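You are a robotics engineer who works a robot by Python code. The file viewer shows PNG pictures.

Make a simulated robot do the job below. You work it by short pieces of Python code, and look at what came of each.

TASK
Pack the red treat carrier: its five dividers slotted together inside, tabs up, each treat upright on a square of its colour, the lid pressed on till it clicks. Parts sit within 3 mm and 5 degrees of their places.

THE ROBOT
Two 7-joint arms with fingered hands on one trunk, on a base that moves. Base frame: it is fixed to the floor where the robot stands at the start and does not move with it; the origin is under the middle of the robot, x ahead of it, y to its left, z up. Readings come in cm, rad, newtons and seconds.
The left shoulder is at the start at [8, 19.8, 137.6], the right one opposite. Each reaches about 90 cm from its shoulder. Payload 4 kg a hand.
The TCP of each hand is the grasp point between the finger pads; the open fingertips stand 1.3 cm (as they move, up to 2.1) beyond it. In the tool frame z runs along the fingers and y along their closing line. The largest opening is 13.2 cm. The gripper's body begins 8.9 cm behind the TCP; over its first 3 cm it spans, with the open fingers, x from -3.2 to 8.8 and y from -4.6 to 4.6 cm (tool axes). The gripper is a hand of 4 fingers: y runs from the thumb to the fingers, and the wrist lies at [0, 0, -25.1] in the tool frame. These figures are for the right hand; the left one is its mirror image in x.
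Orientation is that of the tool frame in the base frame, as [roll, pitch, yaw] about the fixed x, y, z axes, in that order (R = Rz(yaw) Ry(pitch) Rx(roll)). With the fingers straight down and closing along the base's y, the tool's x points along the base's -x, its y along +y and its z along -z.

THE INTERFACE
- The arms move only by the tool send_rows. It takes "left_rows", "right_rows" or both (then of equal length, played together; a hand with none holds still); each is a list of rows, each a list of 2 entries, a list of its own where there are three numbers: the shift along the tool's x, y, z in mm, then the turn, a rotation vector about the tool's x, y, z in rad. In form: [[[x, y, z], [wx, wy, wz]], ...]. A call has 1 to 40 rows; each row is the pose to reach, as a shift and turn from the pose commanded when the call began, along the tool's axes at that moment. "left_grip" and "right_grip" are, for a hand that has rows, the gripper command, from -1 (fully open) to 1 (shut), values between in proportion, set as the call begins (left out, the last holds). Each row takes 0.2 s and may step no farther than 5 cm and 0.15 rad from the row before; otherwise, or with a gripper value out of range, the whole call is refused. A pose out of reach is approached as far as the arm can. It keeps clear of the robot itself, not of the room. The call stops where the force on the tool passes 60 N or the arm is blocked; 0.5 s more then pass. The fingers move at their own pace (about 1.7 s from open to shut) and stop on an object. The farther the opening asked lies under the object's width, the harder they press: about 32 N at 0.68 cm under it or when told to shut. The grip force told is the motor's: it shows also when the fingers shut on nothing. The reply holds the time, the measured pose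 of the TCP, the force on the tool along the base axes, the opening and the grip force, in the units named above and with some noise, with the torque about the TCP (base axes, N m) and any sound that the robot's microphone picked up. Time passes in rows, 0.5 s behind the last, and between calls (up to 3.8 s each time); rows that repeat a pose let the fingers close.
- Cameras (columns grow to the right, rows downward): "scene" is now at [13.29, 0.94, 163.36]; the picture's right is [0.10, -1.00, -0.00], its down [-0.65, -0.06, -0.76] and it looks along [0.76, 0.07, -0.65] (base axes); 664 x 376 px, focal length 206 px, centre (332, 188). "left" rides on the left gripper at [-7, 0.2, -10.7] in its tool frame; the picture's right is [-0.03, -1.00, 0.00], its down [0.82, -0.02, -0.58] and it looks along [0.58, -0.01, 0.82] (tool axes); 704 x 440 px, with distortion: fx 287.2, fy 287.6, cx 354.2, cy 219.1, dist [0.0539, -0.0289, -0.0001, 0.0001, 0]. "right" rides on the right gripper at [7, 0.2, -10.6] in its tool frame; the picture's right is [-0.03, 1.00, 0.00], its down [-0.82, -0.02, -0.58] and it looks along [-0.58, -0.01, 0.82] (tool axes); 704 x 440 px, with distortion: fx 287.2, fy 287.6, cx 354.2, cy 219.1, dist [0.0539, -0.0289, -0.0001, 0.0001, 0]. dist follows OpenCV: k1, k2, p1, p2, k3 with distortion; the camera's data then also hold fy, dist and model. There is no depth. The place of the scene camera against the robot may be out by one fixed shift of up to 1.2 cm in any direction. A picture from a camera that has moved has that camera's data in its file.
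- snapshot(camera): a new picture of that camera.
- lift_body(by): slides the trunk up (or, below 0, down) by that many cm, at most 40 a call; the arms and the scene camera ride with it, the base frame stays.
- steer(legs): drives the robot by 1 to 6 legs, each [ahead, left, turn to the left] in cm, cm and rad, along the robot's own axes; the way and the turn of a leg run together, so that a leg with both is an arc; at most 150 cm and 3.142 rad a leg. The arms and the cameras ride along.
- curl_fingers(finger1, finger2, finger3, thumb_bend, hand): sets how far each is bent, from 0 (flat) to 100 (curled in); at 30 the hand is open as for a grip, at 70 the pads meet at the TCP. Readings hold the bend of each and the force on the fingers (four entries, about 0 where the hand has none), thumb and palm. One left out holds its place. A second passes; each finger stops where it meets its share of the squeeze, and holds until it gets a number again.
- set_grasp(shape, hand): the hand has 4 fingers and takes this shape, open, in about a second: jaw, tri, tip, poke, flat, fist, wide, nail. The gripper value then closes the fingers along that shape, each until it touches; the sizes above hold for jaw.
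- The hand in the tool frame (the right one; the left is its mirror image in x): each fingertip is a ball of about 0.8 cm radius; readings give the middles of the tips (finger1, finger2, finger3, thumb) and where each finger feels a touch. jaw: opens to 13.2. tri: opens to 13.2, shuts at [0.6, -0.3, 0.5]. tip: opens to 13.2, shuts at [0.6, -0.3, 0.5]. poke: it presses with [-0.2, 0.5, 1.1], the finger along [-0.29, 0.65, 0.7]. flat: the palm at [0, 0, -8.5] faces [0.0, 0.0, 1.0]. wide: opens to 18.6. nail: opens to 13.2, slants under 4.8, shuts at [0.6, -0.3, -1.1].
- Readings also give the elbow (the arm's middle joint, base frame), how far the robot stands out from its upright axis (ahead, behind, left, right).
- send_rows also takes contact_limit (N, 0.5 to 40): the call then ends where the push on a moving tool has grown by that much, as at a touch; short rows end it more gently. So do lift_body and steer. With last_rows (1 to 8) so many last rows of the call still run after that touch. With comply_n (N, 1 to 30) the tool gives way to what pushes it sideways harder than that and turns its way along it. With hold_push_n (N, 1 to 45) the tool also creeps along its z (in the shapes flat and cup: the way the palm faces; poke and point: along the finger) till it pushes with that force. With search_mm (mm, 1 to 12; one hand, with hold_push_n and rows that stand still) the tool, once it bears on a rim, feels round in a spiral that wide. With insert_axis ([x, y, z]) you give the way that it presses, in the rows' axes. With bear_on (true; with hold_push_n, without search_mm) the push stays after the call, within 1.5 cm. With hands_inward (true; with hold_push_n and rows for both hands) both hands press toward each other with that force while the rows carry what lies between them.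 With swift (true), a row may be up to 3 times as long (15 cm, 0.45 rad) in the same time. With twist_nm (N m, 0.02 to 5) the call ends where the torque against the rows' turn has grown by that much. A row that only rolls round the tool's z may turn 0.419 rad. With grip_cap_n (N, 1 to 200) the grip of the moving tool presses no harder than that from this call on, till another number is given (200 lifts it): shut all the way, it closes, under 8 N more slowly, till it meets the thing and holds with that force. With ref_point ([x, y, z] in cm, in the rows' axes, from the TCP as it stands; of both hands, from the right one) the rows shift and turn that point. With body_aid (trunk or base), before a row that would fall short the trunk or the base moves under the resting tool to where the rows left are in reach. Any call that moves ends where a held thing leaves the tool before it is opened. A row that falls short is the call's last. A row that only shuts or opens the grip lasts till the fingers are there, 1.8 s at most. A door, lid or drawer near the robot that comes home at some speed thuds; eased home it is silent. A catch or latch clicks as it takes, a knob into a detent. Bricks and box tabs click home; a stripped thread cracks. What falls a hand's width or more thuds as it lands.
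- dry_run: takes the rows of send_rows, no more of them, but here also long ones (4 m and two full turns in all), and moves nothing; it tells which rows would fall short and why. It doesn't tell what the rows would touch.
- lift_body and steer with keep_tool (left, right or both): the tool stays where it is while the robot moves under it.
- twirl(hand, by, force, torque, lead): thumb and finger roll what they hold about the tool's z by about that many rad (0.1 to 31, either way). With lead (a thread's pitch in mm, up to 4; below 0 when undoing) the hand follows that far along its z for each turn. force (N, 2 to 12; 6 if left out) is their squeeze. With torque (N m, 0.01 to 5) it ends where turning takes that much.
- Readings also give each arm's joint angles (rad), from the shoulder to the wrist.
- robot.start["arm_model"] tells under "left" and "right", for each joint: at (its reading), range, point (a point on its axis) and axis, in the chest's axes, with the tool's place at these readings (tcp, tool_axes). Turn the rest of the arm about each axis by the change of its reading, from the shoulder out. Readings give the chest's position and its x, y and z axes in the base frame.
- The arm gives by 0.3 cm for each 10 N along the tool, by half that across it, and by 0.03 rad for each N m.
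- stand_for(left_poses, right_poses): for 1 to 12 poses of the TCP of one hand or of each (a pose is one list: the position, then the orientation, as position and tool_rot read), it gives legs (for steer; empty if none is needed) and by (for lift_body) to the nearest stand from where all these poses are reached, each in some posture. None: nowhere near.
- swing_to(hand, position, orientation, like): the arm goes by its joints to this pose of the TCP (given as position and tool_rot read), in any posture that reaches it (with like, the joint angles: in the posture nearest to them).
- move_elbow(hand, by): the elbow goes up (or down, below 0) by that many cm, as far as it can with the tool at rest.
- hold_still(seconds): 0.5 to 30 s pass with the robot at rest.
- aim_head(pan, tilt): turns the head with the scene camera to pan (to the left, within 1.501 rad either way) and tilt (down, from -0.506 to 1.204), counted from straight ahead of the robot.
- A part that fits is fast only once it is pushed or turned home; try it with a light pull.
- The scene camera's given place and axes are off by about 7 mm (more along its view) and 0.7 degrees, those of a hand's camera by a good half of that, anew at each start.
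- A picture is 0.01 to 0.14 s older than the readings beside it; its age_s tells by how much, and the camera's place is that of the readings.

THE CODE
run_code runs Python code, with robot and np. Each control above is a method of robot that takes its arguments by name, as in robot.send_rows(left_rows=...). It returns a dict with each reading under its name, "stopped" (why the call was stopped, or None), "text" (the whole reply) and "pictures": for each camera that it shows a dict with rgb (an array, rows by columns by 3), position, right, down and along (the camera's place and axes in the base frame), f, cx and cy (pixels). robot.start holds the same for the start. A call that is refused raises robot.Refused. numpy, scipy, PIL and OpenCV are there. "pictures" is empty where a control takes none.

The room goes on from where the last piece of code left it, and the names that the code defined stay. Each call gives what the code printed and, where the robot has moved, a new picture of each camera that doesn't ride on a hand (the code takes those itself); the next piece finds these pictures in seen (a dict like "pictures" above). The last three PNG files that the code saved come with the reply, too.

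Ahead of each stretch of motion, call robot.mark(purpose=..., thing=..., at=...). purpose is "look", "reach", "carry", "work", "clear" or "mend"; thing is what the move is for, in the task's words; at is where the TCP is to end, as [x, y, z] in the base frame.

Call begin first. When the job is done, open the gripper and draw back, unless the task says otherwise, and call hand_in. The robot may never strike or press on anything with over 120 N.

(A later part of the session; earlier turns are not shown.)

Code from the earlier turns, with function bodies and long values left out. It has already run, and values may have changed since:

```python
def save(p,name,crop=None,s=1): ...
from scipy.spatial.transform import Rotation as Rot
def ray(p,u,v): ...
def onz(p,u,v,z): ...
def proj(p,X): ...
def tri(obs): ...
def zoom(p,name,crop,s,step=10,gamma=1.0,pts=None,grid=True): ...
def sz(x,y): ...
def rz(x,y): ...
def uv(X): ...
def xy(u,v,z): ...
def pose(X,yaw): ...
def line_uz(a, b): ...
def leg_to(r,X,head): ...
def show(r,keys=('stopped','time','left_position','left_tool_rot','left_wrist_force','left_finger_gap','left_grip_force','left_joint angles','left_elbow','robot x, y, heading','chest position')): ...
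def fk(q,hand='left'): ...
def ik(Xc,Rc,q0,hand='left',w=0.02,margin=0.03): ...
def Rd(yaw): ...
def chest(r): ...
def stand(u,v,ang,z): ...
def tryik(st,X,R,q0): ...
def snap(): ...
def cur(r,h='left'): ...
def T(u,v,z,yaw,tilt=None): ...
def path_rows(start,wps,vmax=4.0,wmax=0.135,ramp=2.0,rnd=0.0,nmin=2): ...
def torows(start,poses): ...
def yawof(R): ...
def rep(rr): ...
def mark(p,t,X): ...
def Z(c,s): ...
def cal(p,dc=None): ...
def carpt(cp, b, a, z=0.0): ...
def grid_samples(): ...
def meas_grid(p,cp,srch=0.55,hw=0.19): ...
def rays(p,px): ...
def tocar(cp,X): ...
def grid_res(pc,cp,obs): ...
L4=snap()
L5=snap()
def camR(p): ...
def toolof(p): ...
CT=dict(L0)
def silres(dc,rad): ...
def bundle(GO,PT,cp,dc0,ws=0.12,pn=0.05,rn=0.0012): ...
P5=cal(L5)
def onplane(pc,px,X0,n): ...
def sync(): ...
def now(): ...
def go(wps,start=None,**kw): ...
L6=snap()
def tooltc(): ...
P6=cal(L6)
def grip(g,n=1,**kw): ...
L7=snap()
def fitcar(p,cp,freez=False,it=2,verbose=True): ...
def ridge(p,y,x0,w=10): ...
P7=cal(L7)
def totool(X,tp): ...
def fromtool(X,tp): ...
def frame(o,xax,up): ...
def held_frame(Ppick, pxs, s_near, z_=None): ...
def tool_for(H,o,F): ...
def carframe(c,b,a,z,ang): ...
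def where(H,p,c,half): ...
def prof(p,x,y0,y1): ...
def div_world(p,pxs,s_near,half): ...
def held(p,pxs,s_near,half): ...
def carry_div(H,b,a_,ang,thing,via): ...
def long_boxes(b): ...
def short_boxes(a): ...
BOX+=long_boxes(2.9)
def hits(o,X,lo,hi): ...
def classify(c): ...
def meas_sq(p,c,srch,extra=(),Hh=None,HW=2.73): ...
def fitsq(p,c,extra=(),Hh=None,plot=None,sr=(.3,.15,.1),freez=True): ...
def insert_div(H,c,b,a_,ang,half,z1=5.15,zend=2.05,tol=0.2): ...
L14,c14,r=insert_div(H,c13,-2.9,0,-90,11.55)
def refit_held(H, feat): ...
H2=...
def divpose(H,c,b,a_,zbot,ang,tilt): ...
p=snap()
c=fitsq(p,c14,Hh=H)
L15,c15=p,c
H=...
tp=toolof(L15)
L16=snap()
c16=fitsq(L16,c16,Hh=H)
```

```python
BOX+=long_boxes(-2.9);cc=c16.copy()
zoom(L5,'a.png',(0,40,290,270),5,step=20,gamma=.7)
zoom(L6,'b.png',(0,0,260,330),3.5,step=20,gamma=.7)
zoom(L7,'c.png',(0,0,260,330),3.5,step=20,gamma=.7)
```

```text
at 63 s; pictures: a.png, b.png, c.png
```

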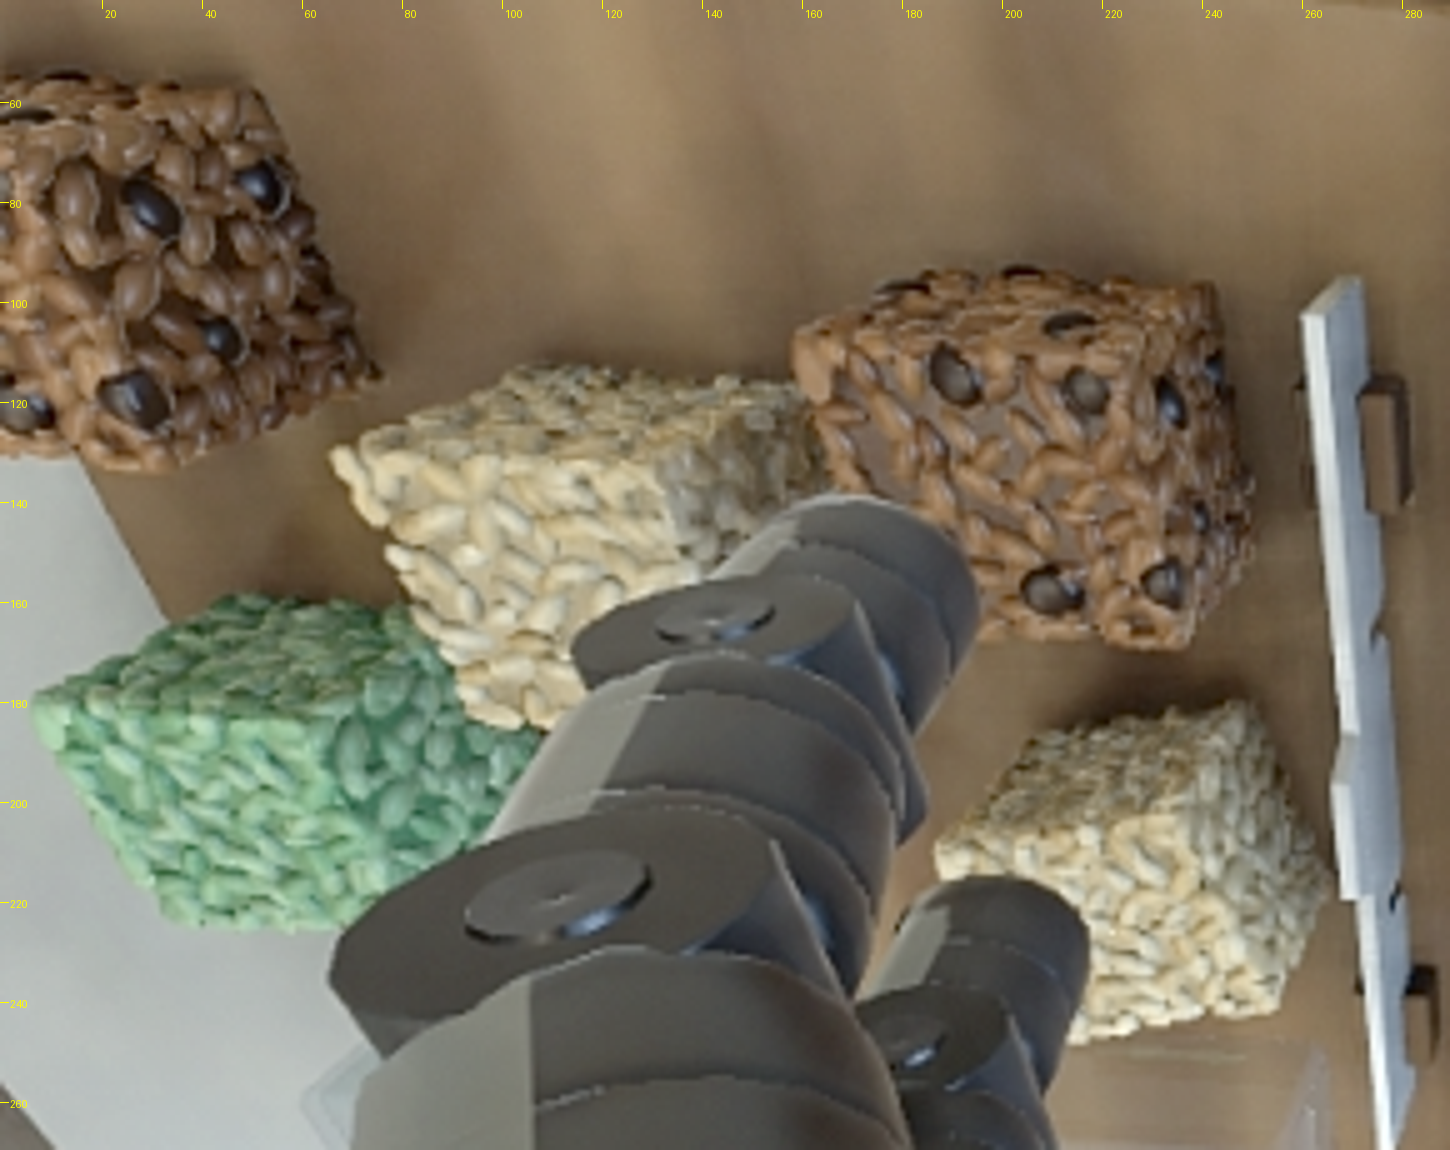

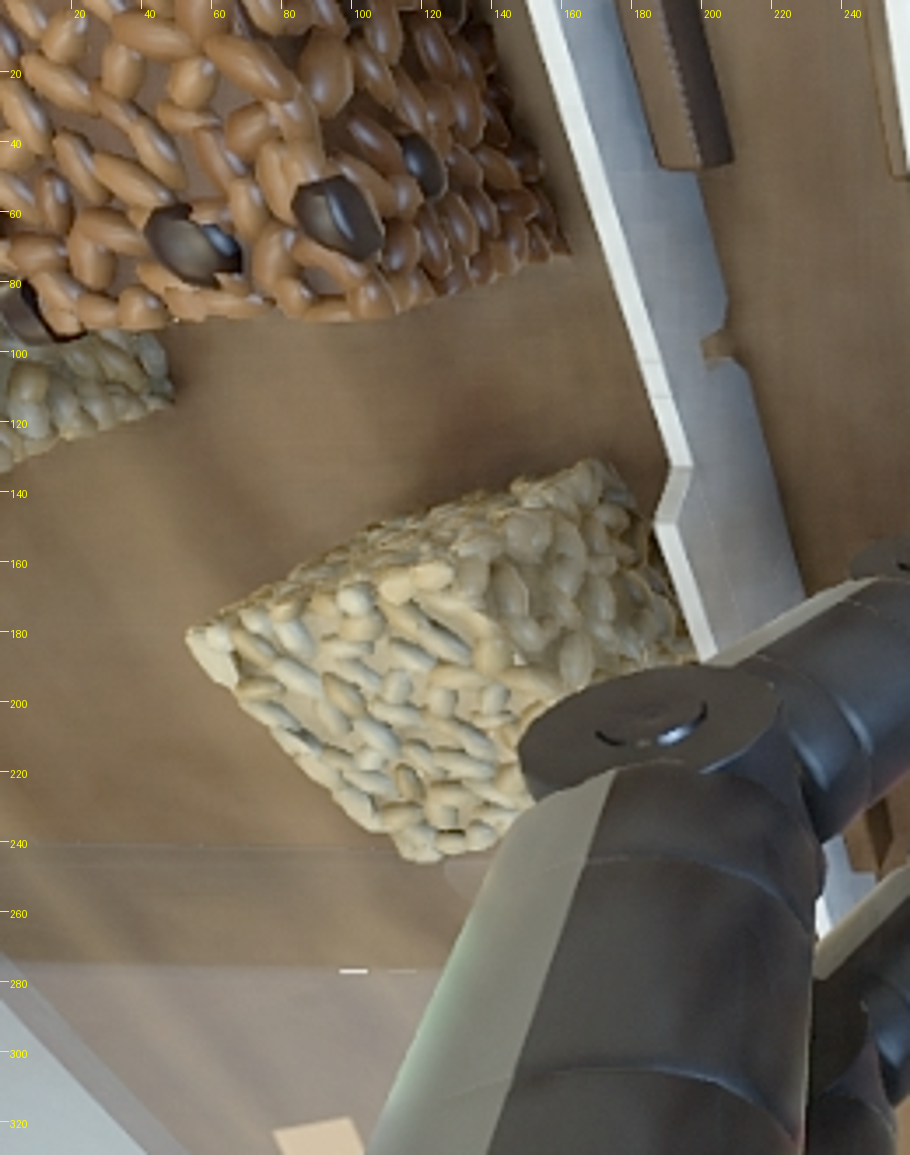

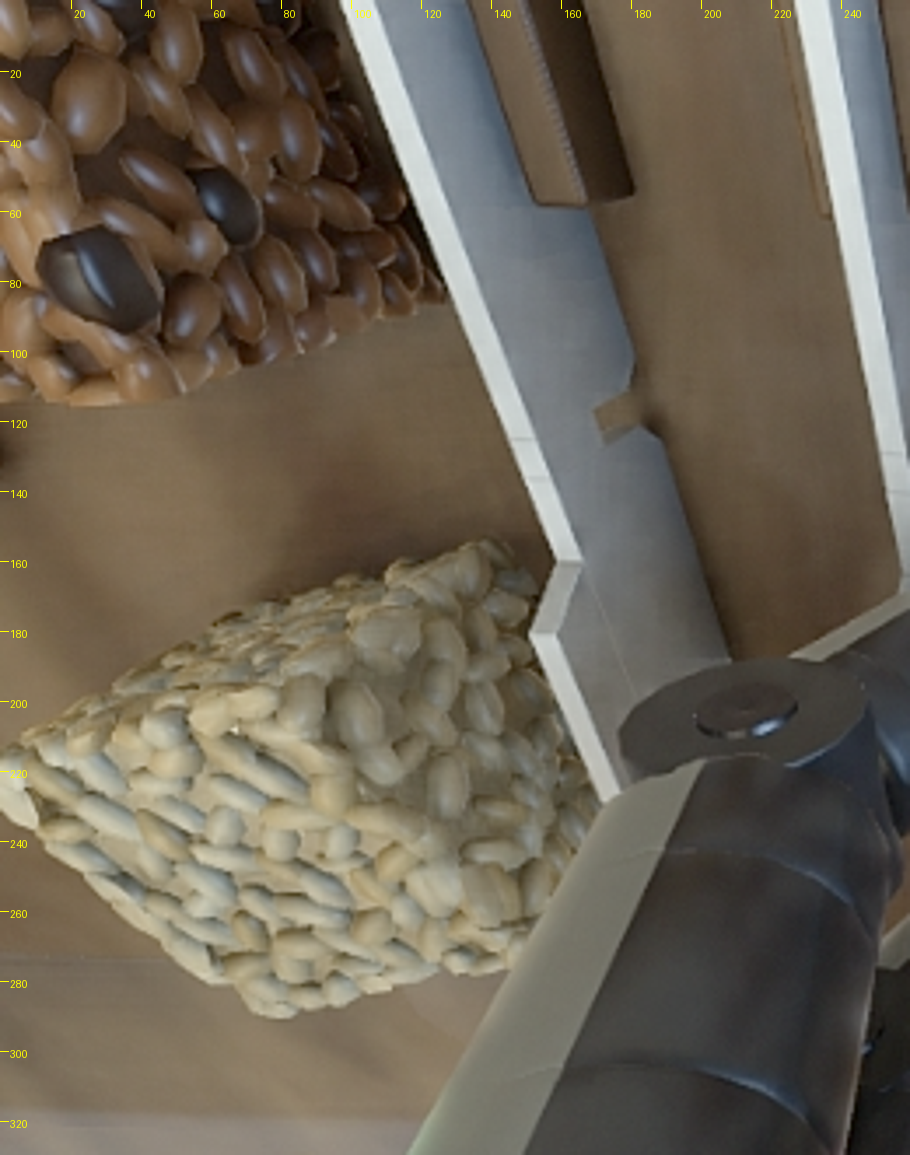

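```python
z5=Z((0,40),5);z6=Z((0,0),3.5)
for nm,o in [('choc chip',[(P5,*z5(1163,583)),(P6,*z6(338,218)),(P7,*z6(98,278))]),('choc chip2',[(P5,*z5(1050,588)),(P6,*z6(194,245))]),('plain corner',[(P5,*z5(938,852)),(P6,*z6(188,633))]),('plain bottom',[(P5,*z5(1240,702)),(P6,*z6(595,462)),(P7,*z6(490,542))])]:
    X,e=tri(o);print(nm,uv(X),e)
for ztop in (86.6,87.0):
  print(ztop,'plain',[uv(onz(P5,*z5(*q),ztop))[:2] for q in [(936,850),(1178,810),(1280,1005),(1070,1042)]])
  print('choc',[uv(onz(P5,*z5(*q),ztop))[:2] for q in [(793,340),(1110,335),(1190,648)]])
  print('green',[uv(onz(cal(L4),*rz(*q),ztop))[:2] for q in [(528,208),(660,218),(645,338),(533,325)]])
print('bottoms',[uv(onz(P5,*z5(*q),82.95))[:2] for q in [(1245,702),(1335,890),(1213,283),(1255,500)]])
```

```text
choc chip [94.559 37.756 86.872] [0.03, 0.03, 0.01]
choc chip2 [92.889 37.636 86.991] [0.07, 0.07]
plain corner [89.926 32.968 87.198] [0.04, 0.04]
plain bottom [93.76  33.721 83.015] [0.03, 0.06, 0.03]
86.6 plain [array([89.532, 32.65 ]), array([93.803, 33.573]), array([94.771, 29.327]), array([90.682, 28.331])]
choc [array([90.23 , 41.048]), array([94.564, 41.265]), array([94.639, 36.584])]
green [array([97.592, 21.548]), array([102.239,  21.345]), array([101.49 ,  16.682]), array([97.052, 17.123])]
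87.0 plain [array([89.802, 32.92 ]), array([93.991, 33.826]), array([94.941, 29.661]), array([90.93 , 28.685])]
choc [array([90.487, 41.158]), array([94.738, 41.37 ]), array([94.812, 36.779])]
green [array([97.711, 21.647]), array([102.271,  21.448]), array([101.536,  16.872]), array([97.182, 17.304])]
bottoms [array([93.86 , 33.716]), array([94.884, 29.397]), array([94.799, 41.15 ]), array([94.787, 37.647])]
at 63 s; pictures: none, as the robot has not moved
```

```python
a,R=now();mark('clear','long divider',a+[0,0,5])
r=grip(0.78)
a,R=now();u0,v0,_=uv(a)
mark('reach','short divider',xy(108.3,31.8,85.45))
wp=[T(u0,v0,90,-90.5),T(89,-8,94,-91.5),T(105,23,93,-94),T(108.3,31.8,91,-94.1),T(108.3,31.8,88.6,-94.1)]
r=go(wp,vmax=3.6,rnd=0.8,ramp=3,hold=1)
L17=snap();save(L17,'l.png',s=2);a,R=toolof(L17);print(uv(a),yawof(R));zoom(L17,'a.png',(325,60,385,290),5)
```

```text
t 64.5 uvz [ 77.162 -22.983  85.61 ] yaw -90.2 zax [0.268 1.087] F [-0.261 -0.248 -0.4  ] M [ 0.023 -0.016  0.01 ] gap 1.53 gf 0.1 q [0.11, 0.134, 0.415, 1.232, 2.32, 2.251, 0.281] el [ 63.053   4.072 107.79 ] chest 136.86 stop None
  EXTRA: ["left joints allow a turn about the tool's z of: [3.316, -2.793]"]
  tips [[-1.81, 1.36, 0.52], [1.81, 1.45, 0.53], [1.79, -1.56, 0.49], [-1.76, -1.4, 0.52]] [0.0, 0.0, 0.0, 0.0, 0.1, 0.0]
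t 70.4 uvz [109.04   31.893  88.81 ] yaw -94.5 zax [-0.21  -0.041] F [-0.021  0.707 -0.1  ] M [-0.023 -0.045 -0.04 ] gap 1.53 gf 0.1 q [1.492, 0.497, 0.44, 0.716, 2.463, 2.033, -1.042] el [ 79.459  23.507 115.22 ] chest 136.94 stop None
  EXTRA: ["left joints allow a turn about the tool's z of: [2.094, -4.014]"]
[108.929  31.963  88.584] -94.38558911529623
at 70 s; pictures: scene, l.png, a.png
```

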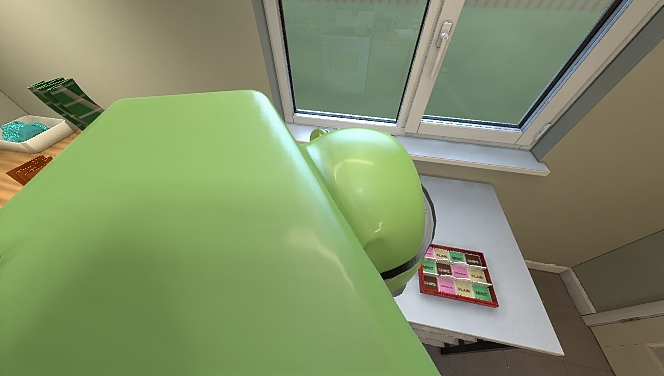

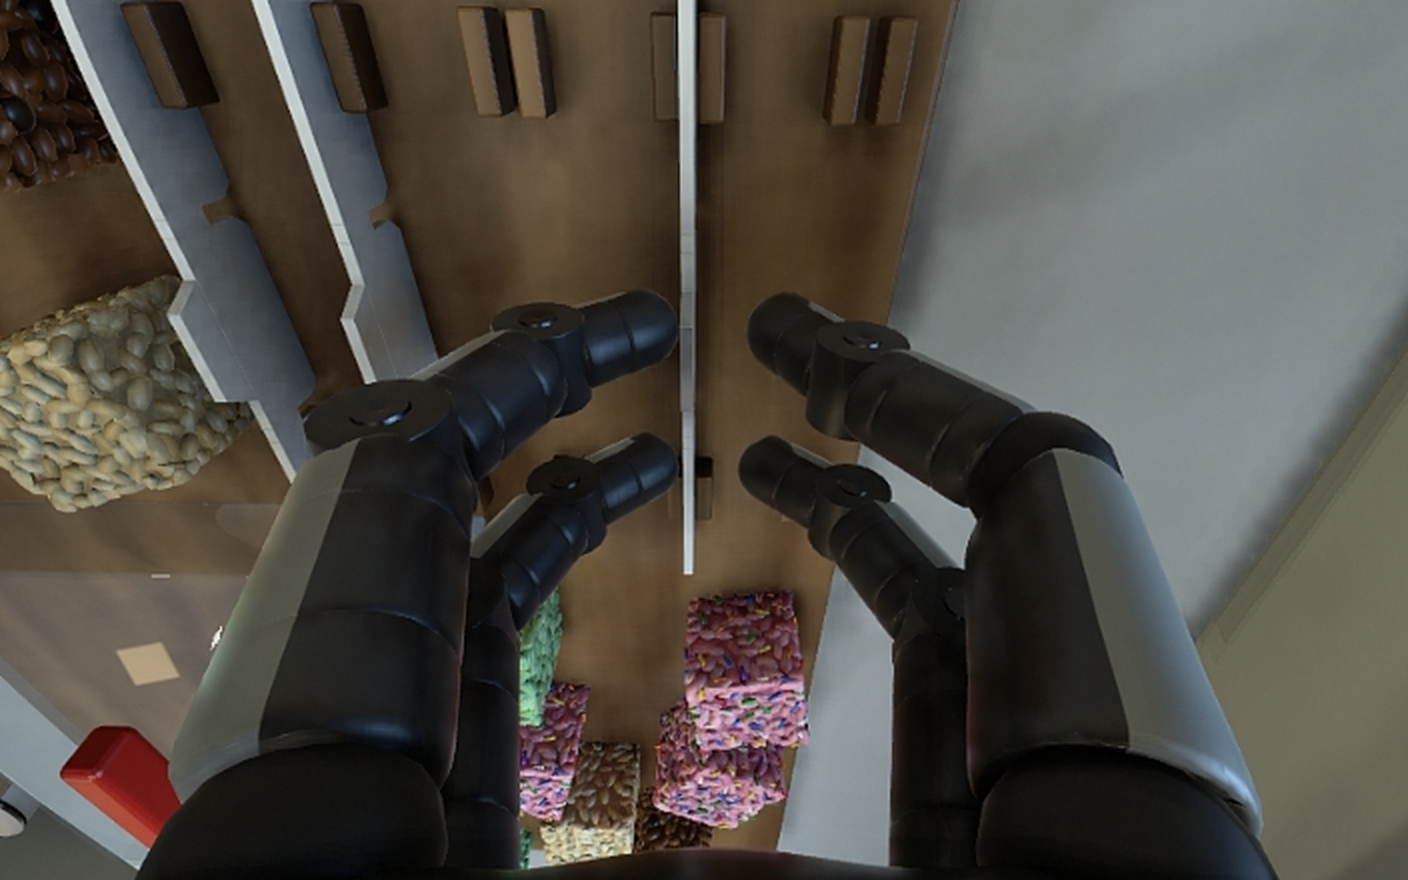

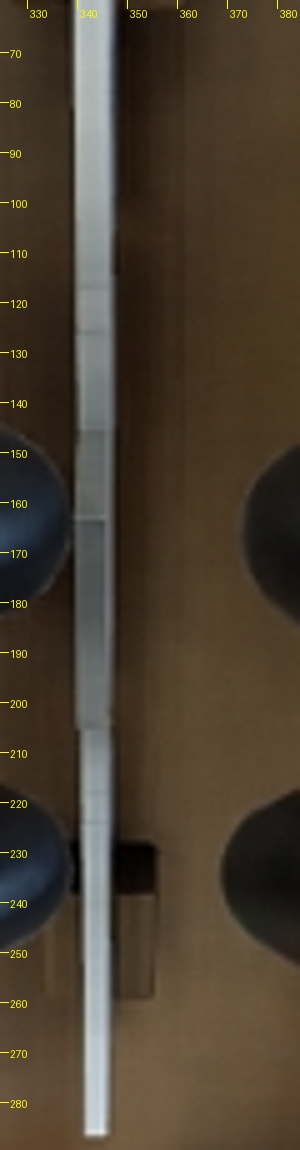

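```python
print(ridge(L17,20,343,8),ridge(L17,90,343,8),ridge(L17,275,344,7),prof(L17,344,280,292))
o,F=div_world(L17,[(343.2,116.8),(343.2,125.8),(343.7,286.5)],-2.9,8.67)
pc=cal(L17);print([round((onz(pc,343.3,y,o[2])-o)@F[:,0],2) for y in(116.8,125.8,145.5,217.8,223.8,286.5)])
HS=(np.array([0,0.04,0.08]),np.diag([1.,-1,-1]))
def pick_div(o,F,dy=0):
    tgt=tool_for((HS[0]+[0,dy,0],HS[1]),o,F);print(uv(tgt[0]))
    rr=go([(tgt[0]+[0,0,2.2],tgt[1]),tgt],vmax=0.7,ramp=1,rnd=.5,contact_limit=5)
    p=snap();return rr,p
r,L18=pick_div(o,F);tp=toolof(L18);print(totool(o,tp),prof(L18,350,290,340),prof(L18,355,100,200));zoom(L18,'a.png',(280,100,430,340),4)
```

```text
(np.float64(342.79370315049925), np.float64(8.111622825215079)) (np.float64(343.3378901933702), np.float64(7.559947053407029)) (np.float64(343.8118336569248), np.float64(4.788349853532225)) [(np.float64(286.7), -144)]
divider [108.291  31.919  85.243] yaw -94.20
[np.float64(-3.11), np.float64(-2.69), np.float64(-1.72), np.float64(2.7), np.float64(3.14), np.float64(8.67)]
[108.331  31.916  85.323]
t 72.3 uvz [107.889  31.977  85.46 ] yaw -94.1 zax [-0.038 -0.055] F [ 0.034 -0.197  0.   ] M [-0.03  -0.005  0.   ] gap 1.53 gf 0.0 q [1.499, 0.482, 0.382, 0.723, 2.515, 1.934, -0.99] el [ 78.794  23.127 113.99 ] chest 136.95 stop None
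  EXTRA: ["left joints allow a turn about the tool's z of: [2.094, -4.014]"]
[-0.025 -0.398  0.113] [] []
at 72 s; pictures: scene, a.png
```

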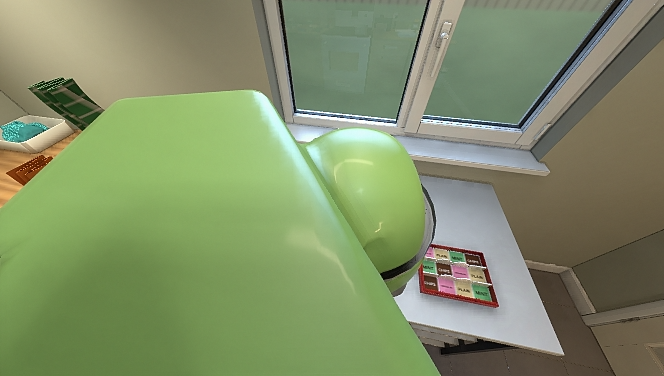

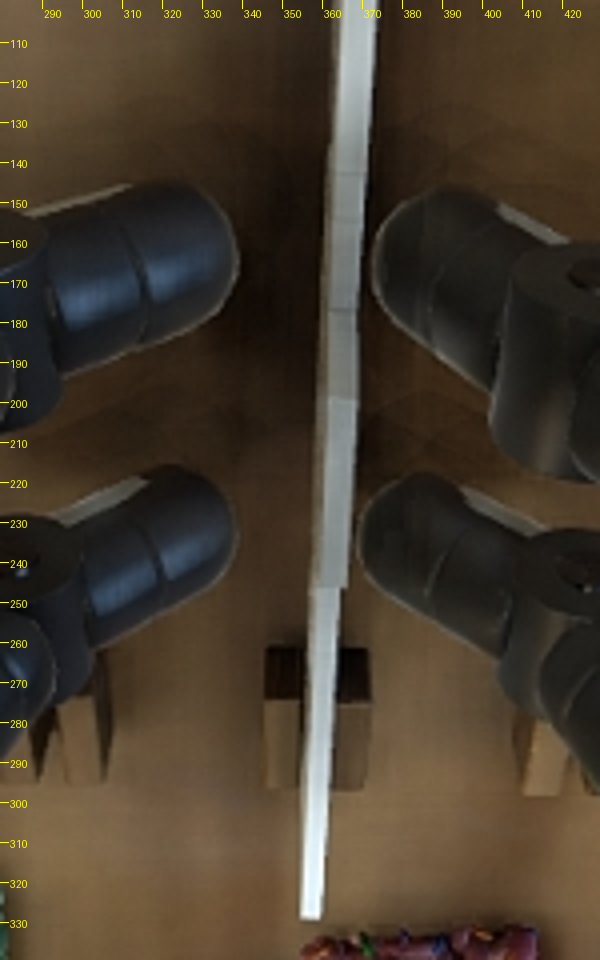

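```python
o,F=div_world(L18,[(366.3,142.4),(366.0,153.6),(356.7,328.8)],-2.9,8.67)
tgt=tool_for(HS,o,F)
r=go([tgt],vmax=0.2,ramp=1,hold=0)
r=grip(1,grip_cap_n=15)
L19=snap();zoom(L19,'a.png',(300,100,420,340),4.5);print(prof(L19,351,300,345),ridge(L19,30,359,9),ridge(L19,110,357,9),ridge(L19,315,350,7))
```

```text
divider [108.23   31.839  85.342] yaw -94.21
t 73.2 uvz [108.332  31.882  85.52 ] yaw -94.1 zax [-0.038 -0.055] F [-0.698  1.097  0.7  ] M [ 0.026  0.025 -0.01 ] gap 1.53 gf 0.0 q [1.496, 0.496, 0.374, 0.714, 2.517, 1.929, -0.984] el [ 78.999  23.295 113.91 ] chest 136.94 stop None
  EXTRA: ["left joints allow a turn about the tool's z of: [2.094, -4.014]"]
t 74.3 uvz [108.334  31.872  85.49 ] yaw -94.3 zax [-0.038 -0.055] F [-0.094 -0.625 -0.5  ] M [ 0.006  0.021 -0.03 ] gap 0.01 gf 15.2 q [1.496, 0.497, 0.374, 0.712, 2.519, 1.929, -0.984] el [ 78.999  23.295 113.91 ] chest 136.94 stop None
  EXTRA: ["left joints allow a turn about the tool's z of: [2.094, -4.014]"]
  tips [[-1.8, 0.71, 0.45], [1.77, 0.62, 0.52], [1.85, -0.68, 0.48], [-1.8, -0.72, 0.53]] [7.1, 9.1, 8.2, 0.1, 8.4, 0.0]
[(np.float64(327.1), -168), (np.float64(333.9), -21), (np.float64(336.9), 23), (np.float64(339.4), 0), (np.float64(341.7), -29)] (np.float64(359.20906029996934), np.float64(10.061218243036421)) (np.float64(357.3448452215532), np.float64(8.52465776336777)) (np.float64(351.9880152949437), np.float64(5.0584016445448015))
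at 74 s; pictures: scene, a.png
```

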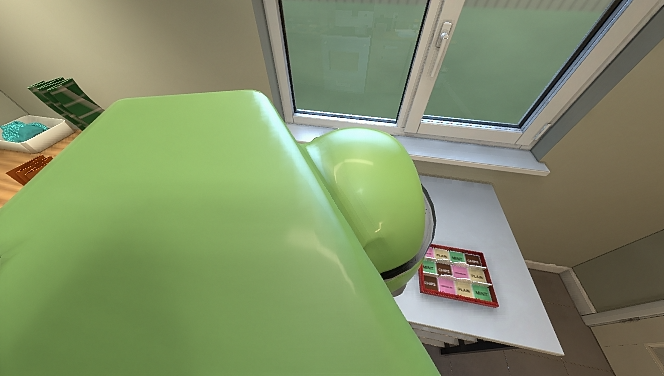

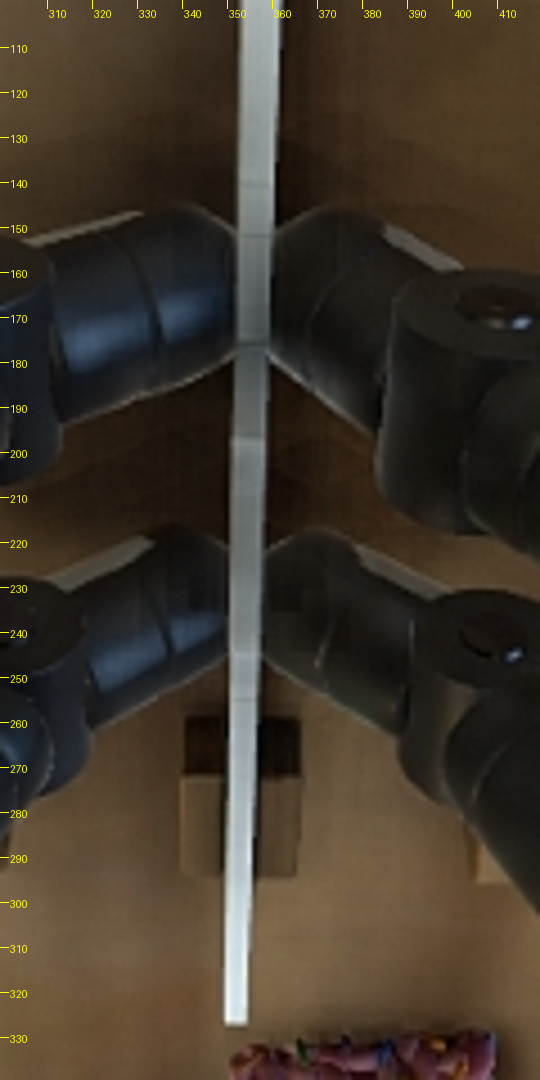

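```python
def held_short(p,ys,yend,rn,rf):
    # rn, rf: (x,y) of the top edge's middle, near and far
    xl=lambda y:rn[0]+(rf[0]-rn[0])*(y-rn[1])/(rf[1]-rn[1])
    return held(p,[(xl(ys[0]),ys[0]),(xl(ys[1]),ys[1]),(xl(yend),yend)],-2.9,8.67)
H=held_short(L19,(140.7,151.8),327.1,(359.2,30),(352.0,315));print(H)
r=carry_div(H,0,-5.8,0,'short divider',[T(105,23,95,-85),T(86,-15,94.5,-20)])
L20=snap();c20=fitsq(L20,cc,Hh=H,plot='l.png',sr=(.5,.3,.15,.1));where(H,L20,c20,8.67);print(prof(L20,351,300,345),ridge(L20,30,359,9))
```

```text
divider [108.339  31.665  85.178] yaw -93.93
(array([0.036, 0.018, 0.108]), array([[ 1.   , -0.002,  0.   ],
       [-0.002, -1.   , -0.   ],
       [ 0.   ,  0.   , -1.   ]]))
t 81.0 uvz [ 79.83 -28.7   88.63] yaw -0.9 zax [-0.06  -0.205] F [ 0.343  0.364 -0.5  ] M [-0.012  0.008  0.05 ] gap 0.01 gf 14.8 q [0.11, 0.517, 0.04, 1.246, 2.328, 2.26, 1.84] el [ 65.575  -1.448 110.18 ] chest 137.27 stop None
  EXTRA: ["left joints allow a turn about the tool's z of: [5.061, -1.047]"]
sq n 118 b-edges 40 mad 0.006 cp [ 80.25  -23.039  82.449] yaw -0.61 dw 0.008
held (b,a,ztop): near [-8.958 -5.767  5.94 ] mid [-0.288 -5.784  5.935] far [ 8.382 -5.801  5.93 ]
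[(np.float64(328.9), -22)] (np.float64(356.77963980201986), np.float64(9.604654822189787))
at 81 s; pictures: scene, l.png
```

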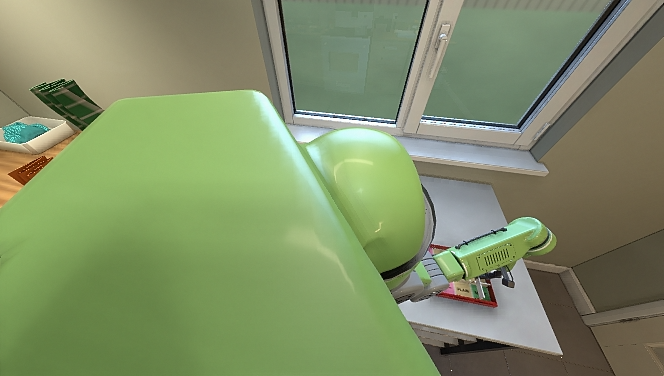

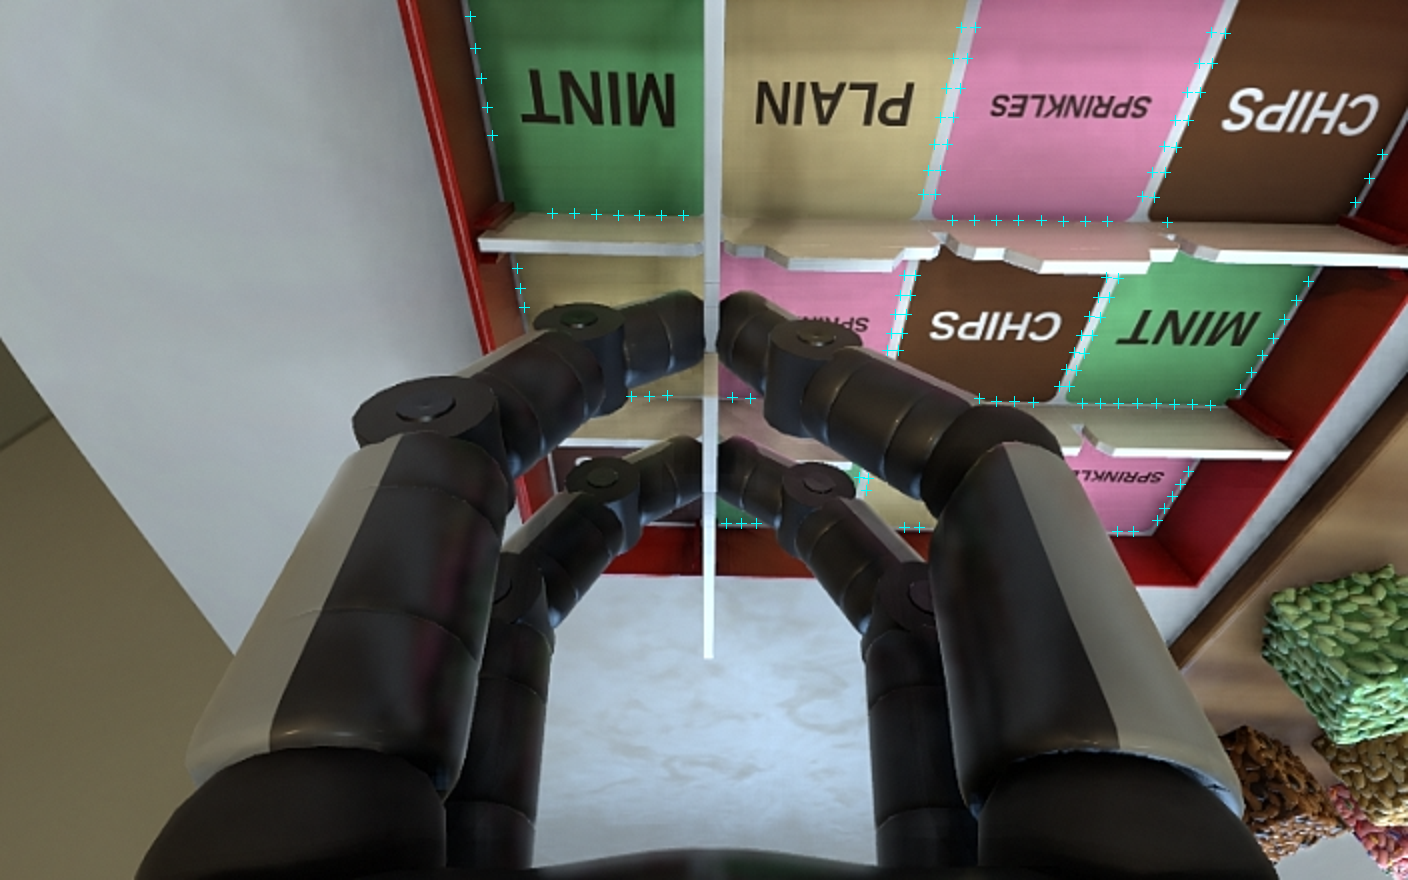

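```python
zoom(L20,'a.png',(330,110,385,340),5);zoom(L19,'b.png',(330,110,385,340),5)
for p in (L19,L20): print(prof(p,355,130,260),prof(p,353,300,345))
print([ridge(L20,y,356,8) for y in(20,60,90,310,322)])
```

```text
[(np.float64(139.6), -13), (np.float64(141.4), 4), (np.float64(151.8), -6), (np.float64(167.5), -7), (np.float64(175.5), -16), (np.float64(196.8), 26), (np.float64(200.4), -11), (np.float64(242.3), 10), (np.float64(244.6), 9), (np.float64(246.3), -8), (np.float64(251.9), 10), (np.float64(254.9), 0)] [(np.float64(323.3), -7), (np.float64(327.1), -159), (np.float64(333.9), -45), (np.float64(336.7), 43), (np.float64(341.5), -32)]
[(np.float64(140.8), 3), (np.float64(152.9), -1), (np.float64(153.1), -1), (np.float64(175.5), -23), (np.float64(177.6), 0), (np.float64(197.4), 53), (np.float64(236.5), 8), (np.float64(245.5), -17), (np.float64(254.6), 5), (np.float64(257.3), 15)] [(np.float64(328.8), -58)]
[(np.float64(356.62313681592036), np.float64(9.894273631840804)), (np.float64(356.28234989648035), np.float64(8.935300207039347)), (np.float64(356.0598837345038), np.float64(9.03129985447356)), (np.float64(353.9028773397053), np.float64(4.836220629231434)), (np.float64(353.6371831721975), np.float64(4.33803675638012))]
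at 81 s; pictures: a.png, b.png
```

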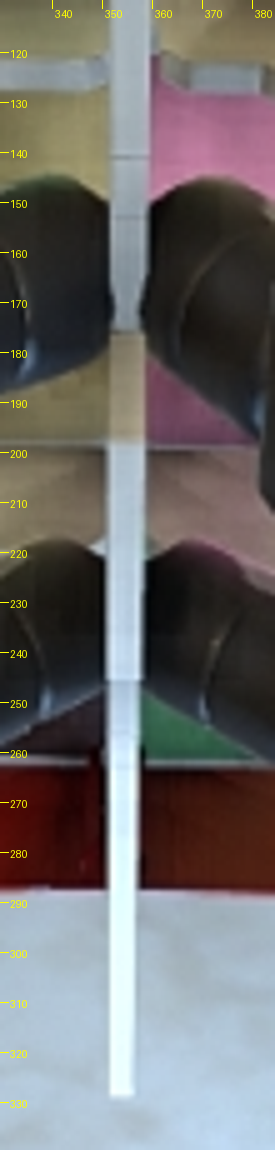

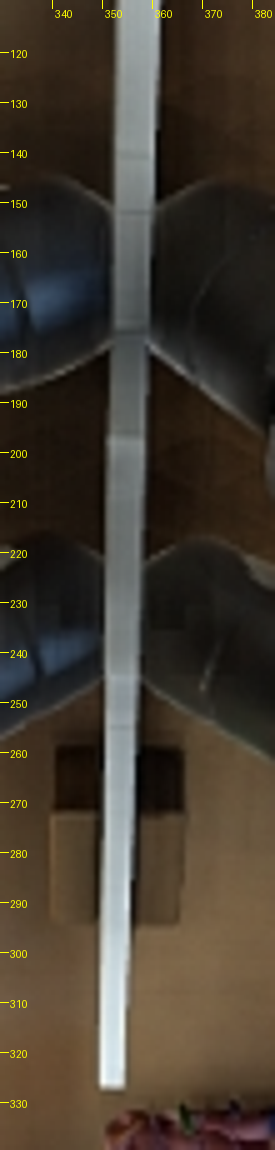

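```python
def refit_lat(H,pxs):
    ct=cal(CT);X=np.array([(onplane(ct,q,H[0],H[1][:,2])-H[0])@H[1] for q in pxs]);k,b=np.polyfit(X[:,0],X[:,1],1)
    print('lateral %.3f yaw %.2f'%(b,np.degrees(k)));return H[0]+H[1][:,1]*b,H[1]@Rot.from_rotvec([0,0,k]).as_matrix()
H=refit_held(H,[(0,140.6,140.9,356),(0,151.8,152.7,355),(0,175.5,175.9,355),(1,196.8,197.4,355),(1,244.8,245.6,354),(0,327.1,328.8,353)])
H=refit_lat(H,[(356.6,20),(356.3,60),(356.05,90),(353.9,310),(353.7,322)]);where(H,L20,c20,8.67)
def corners(H,p,c,half): 
    tp=toolof(p);W=tocar(c,fromtool([H[0]+H[1]@[s,0,-2.25] for s in(-half,half)],tp));print('bottom corners',W[0],W[1]);return W
r=go([divpose(H,c20,0.22,-5.8,3.1,0,1.5),divpose(H,c20,0.22,-5.8,2.6,0,2.4)],vmax=0.3,wmax=0.012,ramp=1,contact_limit=4)
L21=snap();c21=fitsq(L21,c20,Hh=H);corners(H,L21,c21,8.67);print(prof(L21,353,300,345));save(L21,'l.png',s=2)
```

```text
s [-3.124 -2.679 -1.664 -1.253  1.198  8.668] slip [ 0.013  0.04  -0.008] -0.4432768078905653 res [ 0.203 -0.355  0.208 -0.068  0.034 -0.019]
lateral 0.007 yaw 0.76
held (b,a,ztop): near [-8.944 -5.875  5.913] mid [-0.275 -5.777  5.975] far [ 8.394 -5.679  6.037]
t 82.7 uvz [ 80.446 -28.857  87.49 ] yaw -1.4 zax [ 1.946 -0.081] F [ 0.248 -0.261 -0.6  ] M [-0.005 -0.031  0.01 ] gap 0.01 gf 14.7 q [0.103, 0.518, 0.023, 1.232, 2.34, 2.19, 1.874] el [ 65.393  -1.277 110.1  ] chest 137.27 stop None
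  EXTRA: ["left joints allow a turn about the tool's z of: [4.887, -1.047]"]
sq n 111 b-edges 42 mad 0.007 cp [ 80.251 -23.093  82.327] yaw -0.55 dw 0.008
bottom corners [-8.332 -5.768  2.3  ] [ 8.994 -5.738  2.99 ]
[(np.float64(329.0), -54)]
at 83 s; pictures: scene, l.png
```

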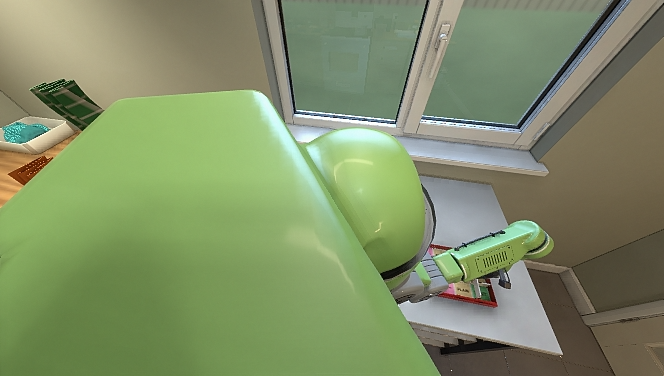

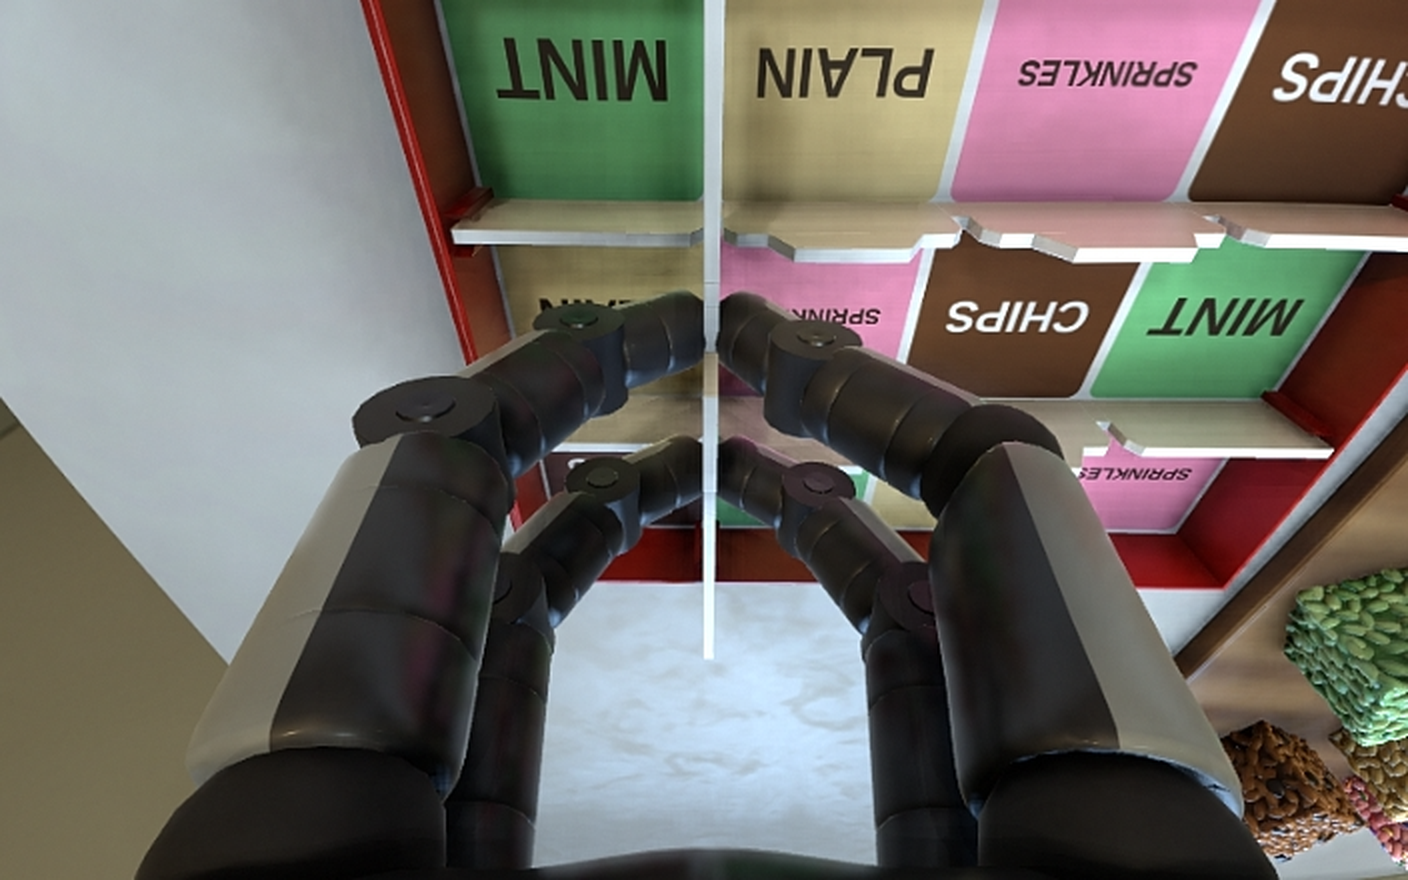

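```python
def finish_short(H,c,a_):
    rr=go([divpose(H,c,-0.1,a_,2.47,0,2.4),divpose(H,c,-0.1,a_,1.85,0,0.8),divpose(H,c,-0.02,a_,1.3,0,0),divpose(H,c,-0.02,a_,-0.2,0,0)],vmax=0.22,wmax=0.012,ramp=1,contact_limit=5)
    p=snap();c=fitsq(p,c,Hh=H);corners(H,p,c,8.67);print(prof(p,353,300,345));save(p,'l.png',s=2);return rr,p,c
r,L22,c22=finish_short(H,c21,-5.8)
```

```text
t 86.1 uvz [ 80.16  -28.846  84.94 ] yaw -1.5 zax [-0.227  0.097] F [-0.052 -2.039  3.6  ] M [-0.015 -0.033  0.   ] gap 0.01 gf 15.1 q [0.117, 0.548, -0.023, 1.161, 2.438, 2.082, 1.929] el [ 65.797  -1.44  110.21 ] chest 137.27 stop None
  EXTRA: ["left joints allow a turn about the tool's z of: [4.887, -1.047]"]
sq n 84 b-edges 31 mad 0.006 cp [ 80.275 -23.077  82.467] yaw -0.73 dw 0.009
bottom corners [-8.64  -5.707 -0.049] [ 8.7   -5.683  0.013]
[(np.float64(329.6), -222), (np.float64(332.6), 160)]
at 86 s; pictures: scene, l.png
```

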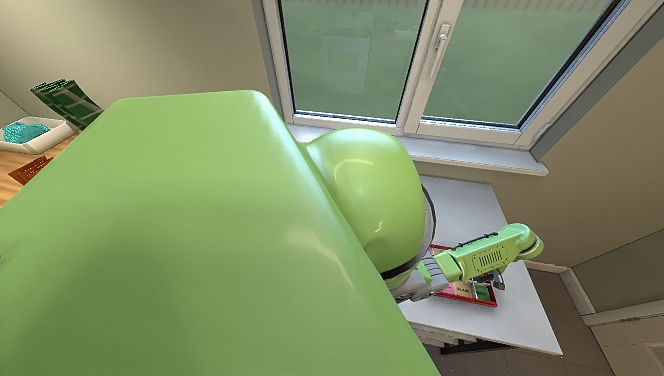

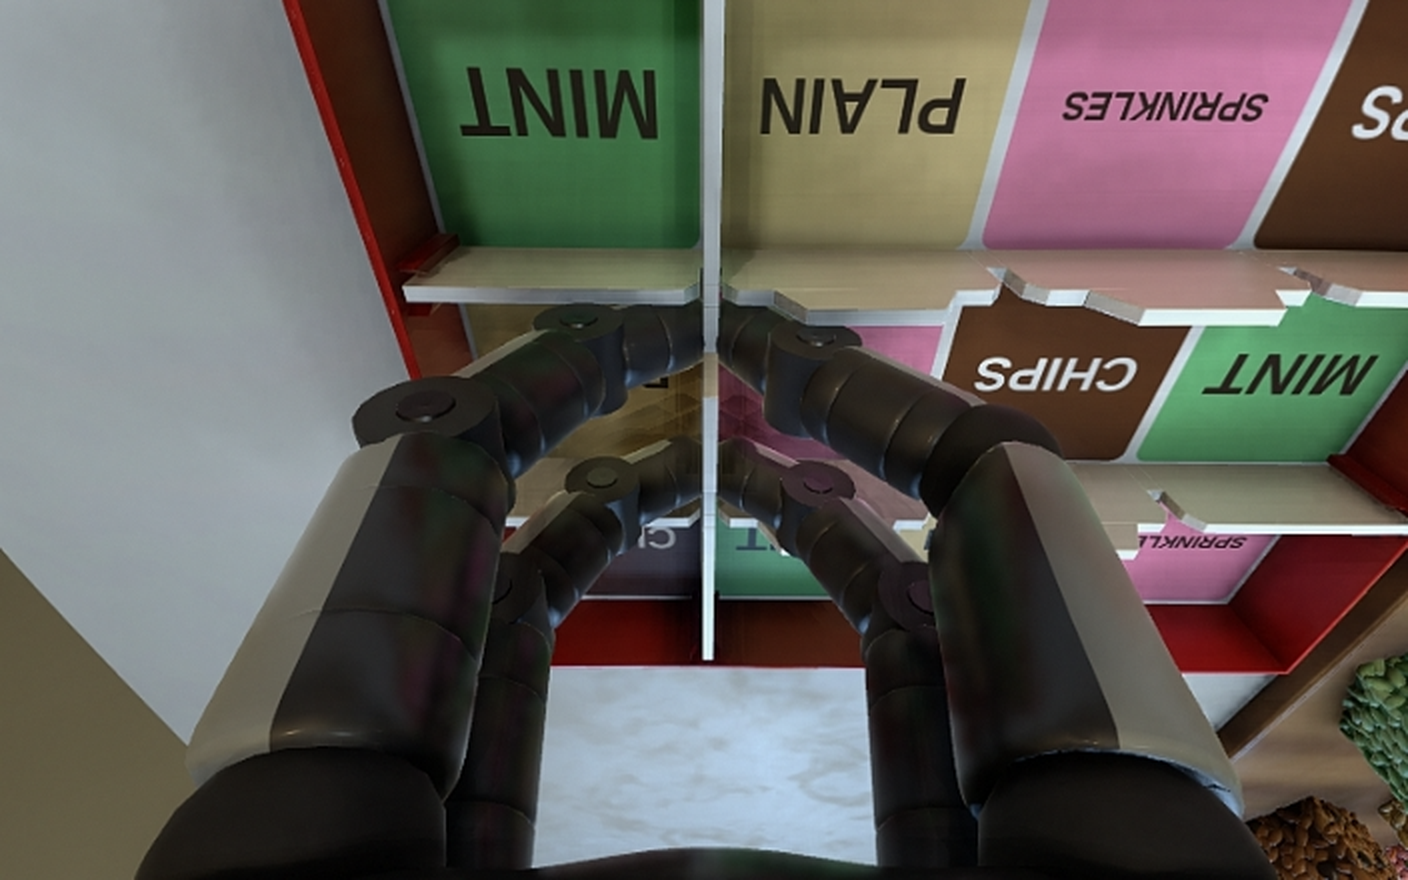

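```python
BOX+=short_boxes(-5.8);cc=c22.copy()
def leave_to(thing,prev,via,dest,g=0.8,up=4.5):
    a,R=now();mark('clear',prev,a+[0,0,up])
    grip(g);a,R=now()
    mark('reach',thing,dest[0]-[0,0,3])
    return go([(a+[0,0,up+1],R)]+via+[(dest[0]+[0,0,2.5],dest[1]),dest],vmax=3.4,rnd=0.8,ramp=3,hold=1)
r=leave_to('short divider','short divider',[T(86,-14,94,-25),T(99,22,93.5,-88)],T(100.35,32.4,88.3,-94.1))
L23=snap();save(L23,'l.png',s=2);a,R=toolof(L23);print(uv(a),yawof(R));zoom(L23,'a.png',(325,60,385,300),5)
```

```text
t 87.8 uvz [ 80.204 -28.808  84.92 ] yaw -1.5 zax [-0.278  0.328] F [-1.045 -0.994 -1.1  ] M [-0.02  -0.003  0.02 ] gap 1.42 gf 0.2 q [0.117, 0.55, -0.024, 1.157, 2.436, 2.082, 1.93] el [ 65.987  -1.6   110.24 ] chest 137.27 stop None
  EXTRA: ["left joints allow a turn about the tool's z of: [4.887, -1.047]"]
  tips [[-1.85, 1.55, 0.53], [1.77, 1.52, 0.55], [1.8, -1.44, 0.49], [-1.76, -1.44, 0.53]] [0.1, 0.1, 0.0, 0.1, 0.0, 0.1]
t 93.7 uvz [100.738  32.359  87.87 ] yaw -94.3 zax [ 0.017 -0.231] F [-0.163 -0.231  0.5  ] M [-0.01  -0.002 -0.04 ] gap 1.42 gf 0.1 q [1.552, 0.106, 0.654, 1.0, 2.372, 2.197, -1.194] el [ 71.944  22.069 111.   ] chest 137.24 stop None
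  EXTRA: ["left joints allow a turn about the tool's z of: [1.92, -4.189]"]
[100.646  32.175  87.737] -94.27817069914107
at 94 s; pictures: scene, l.png, a.png
```

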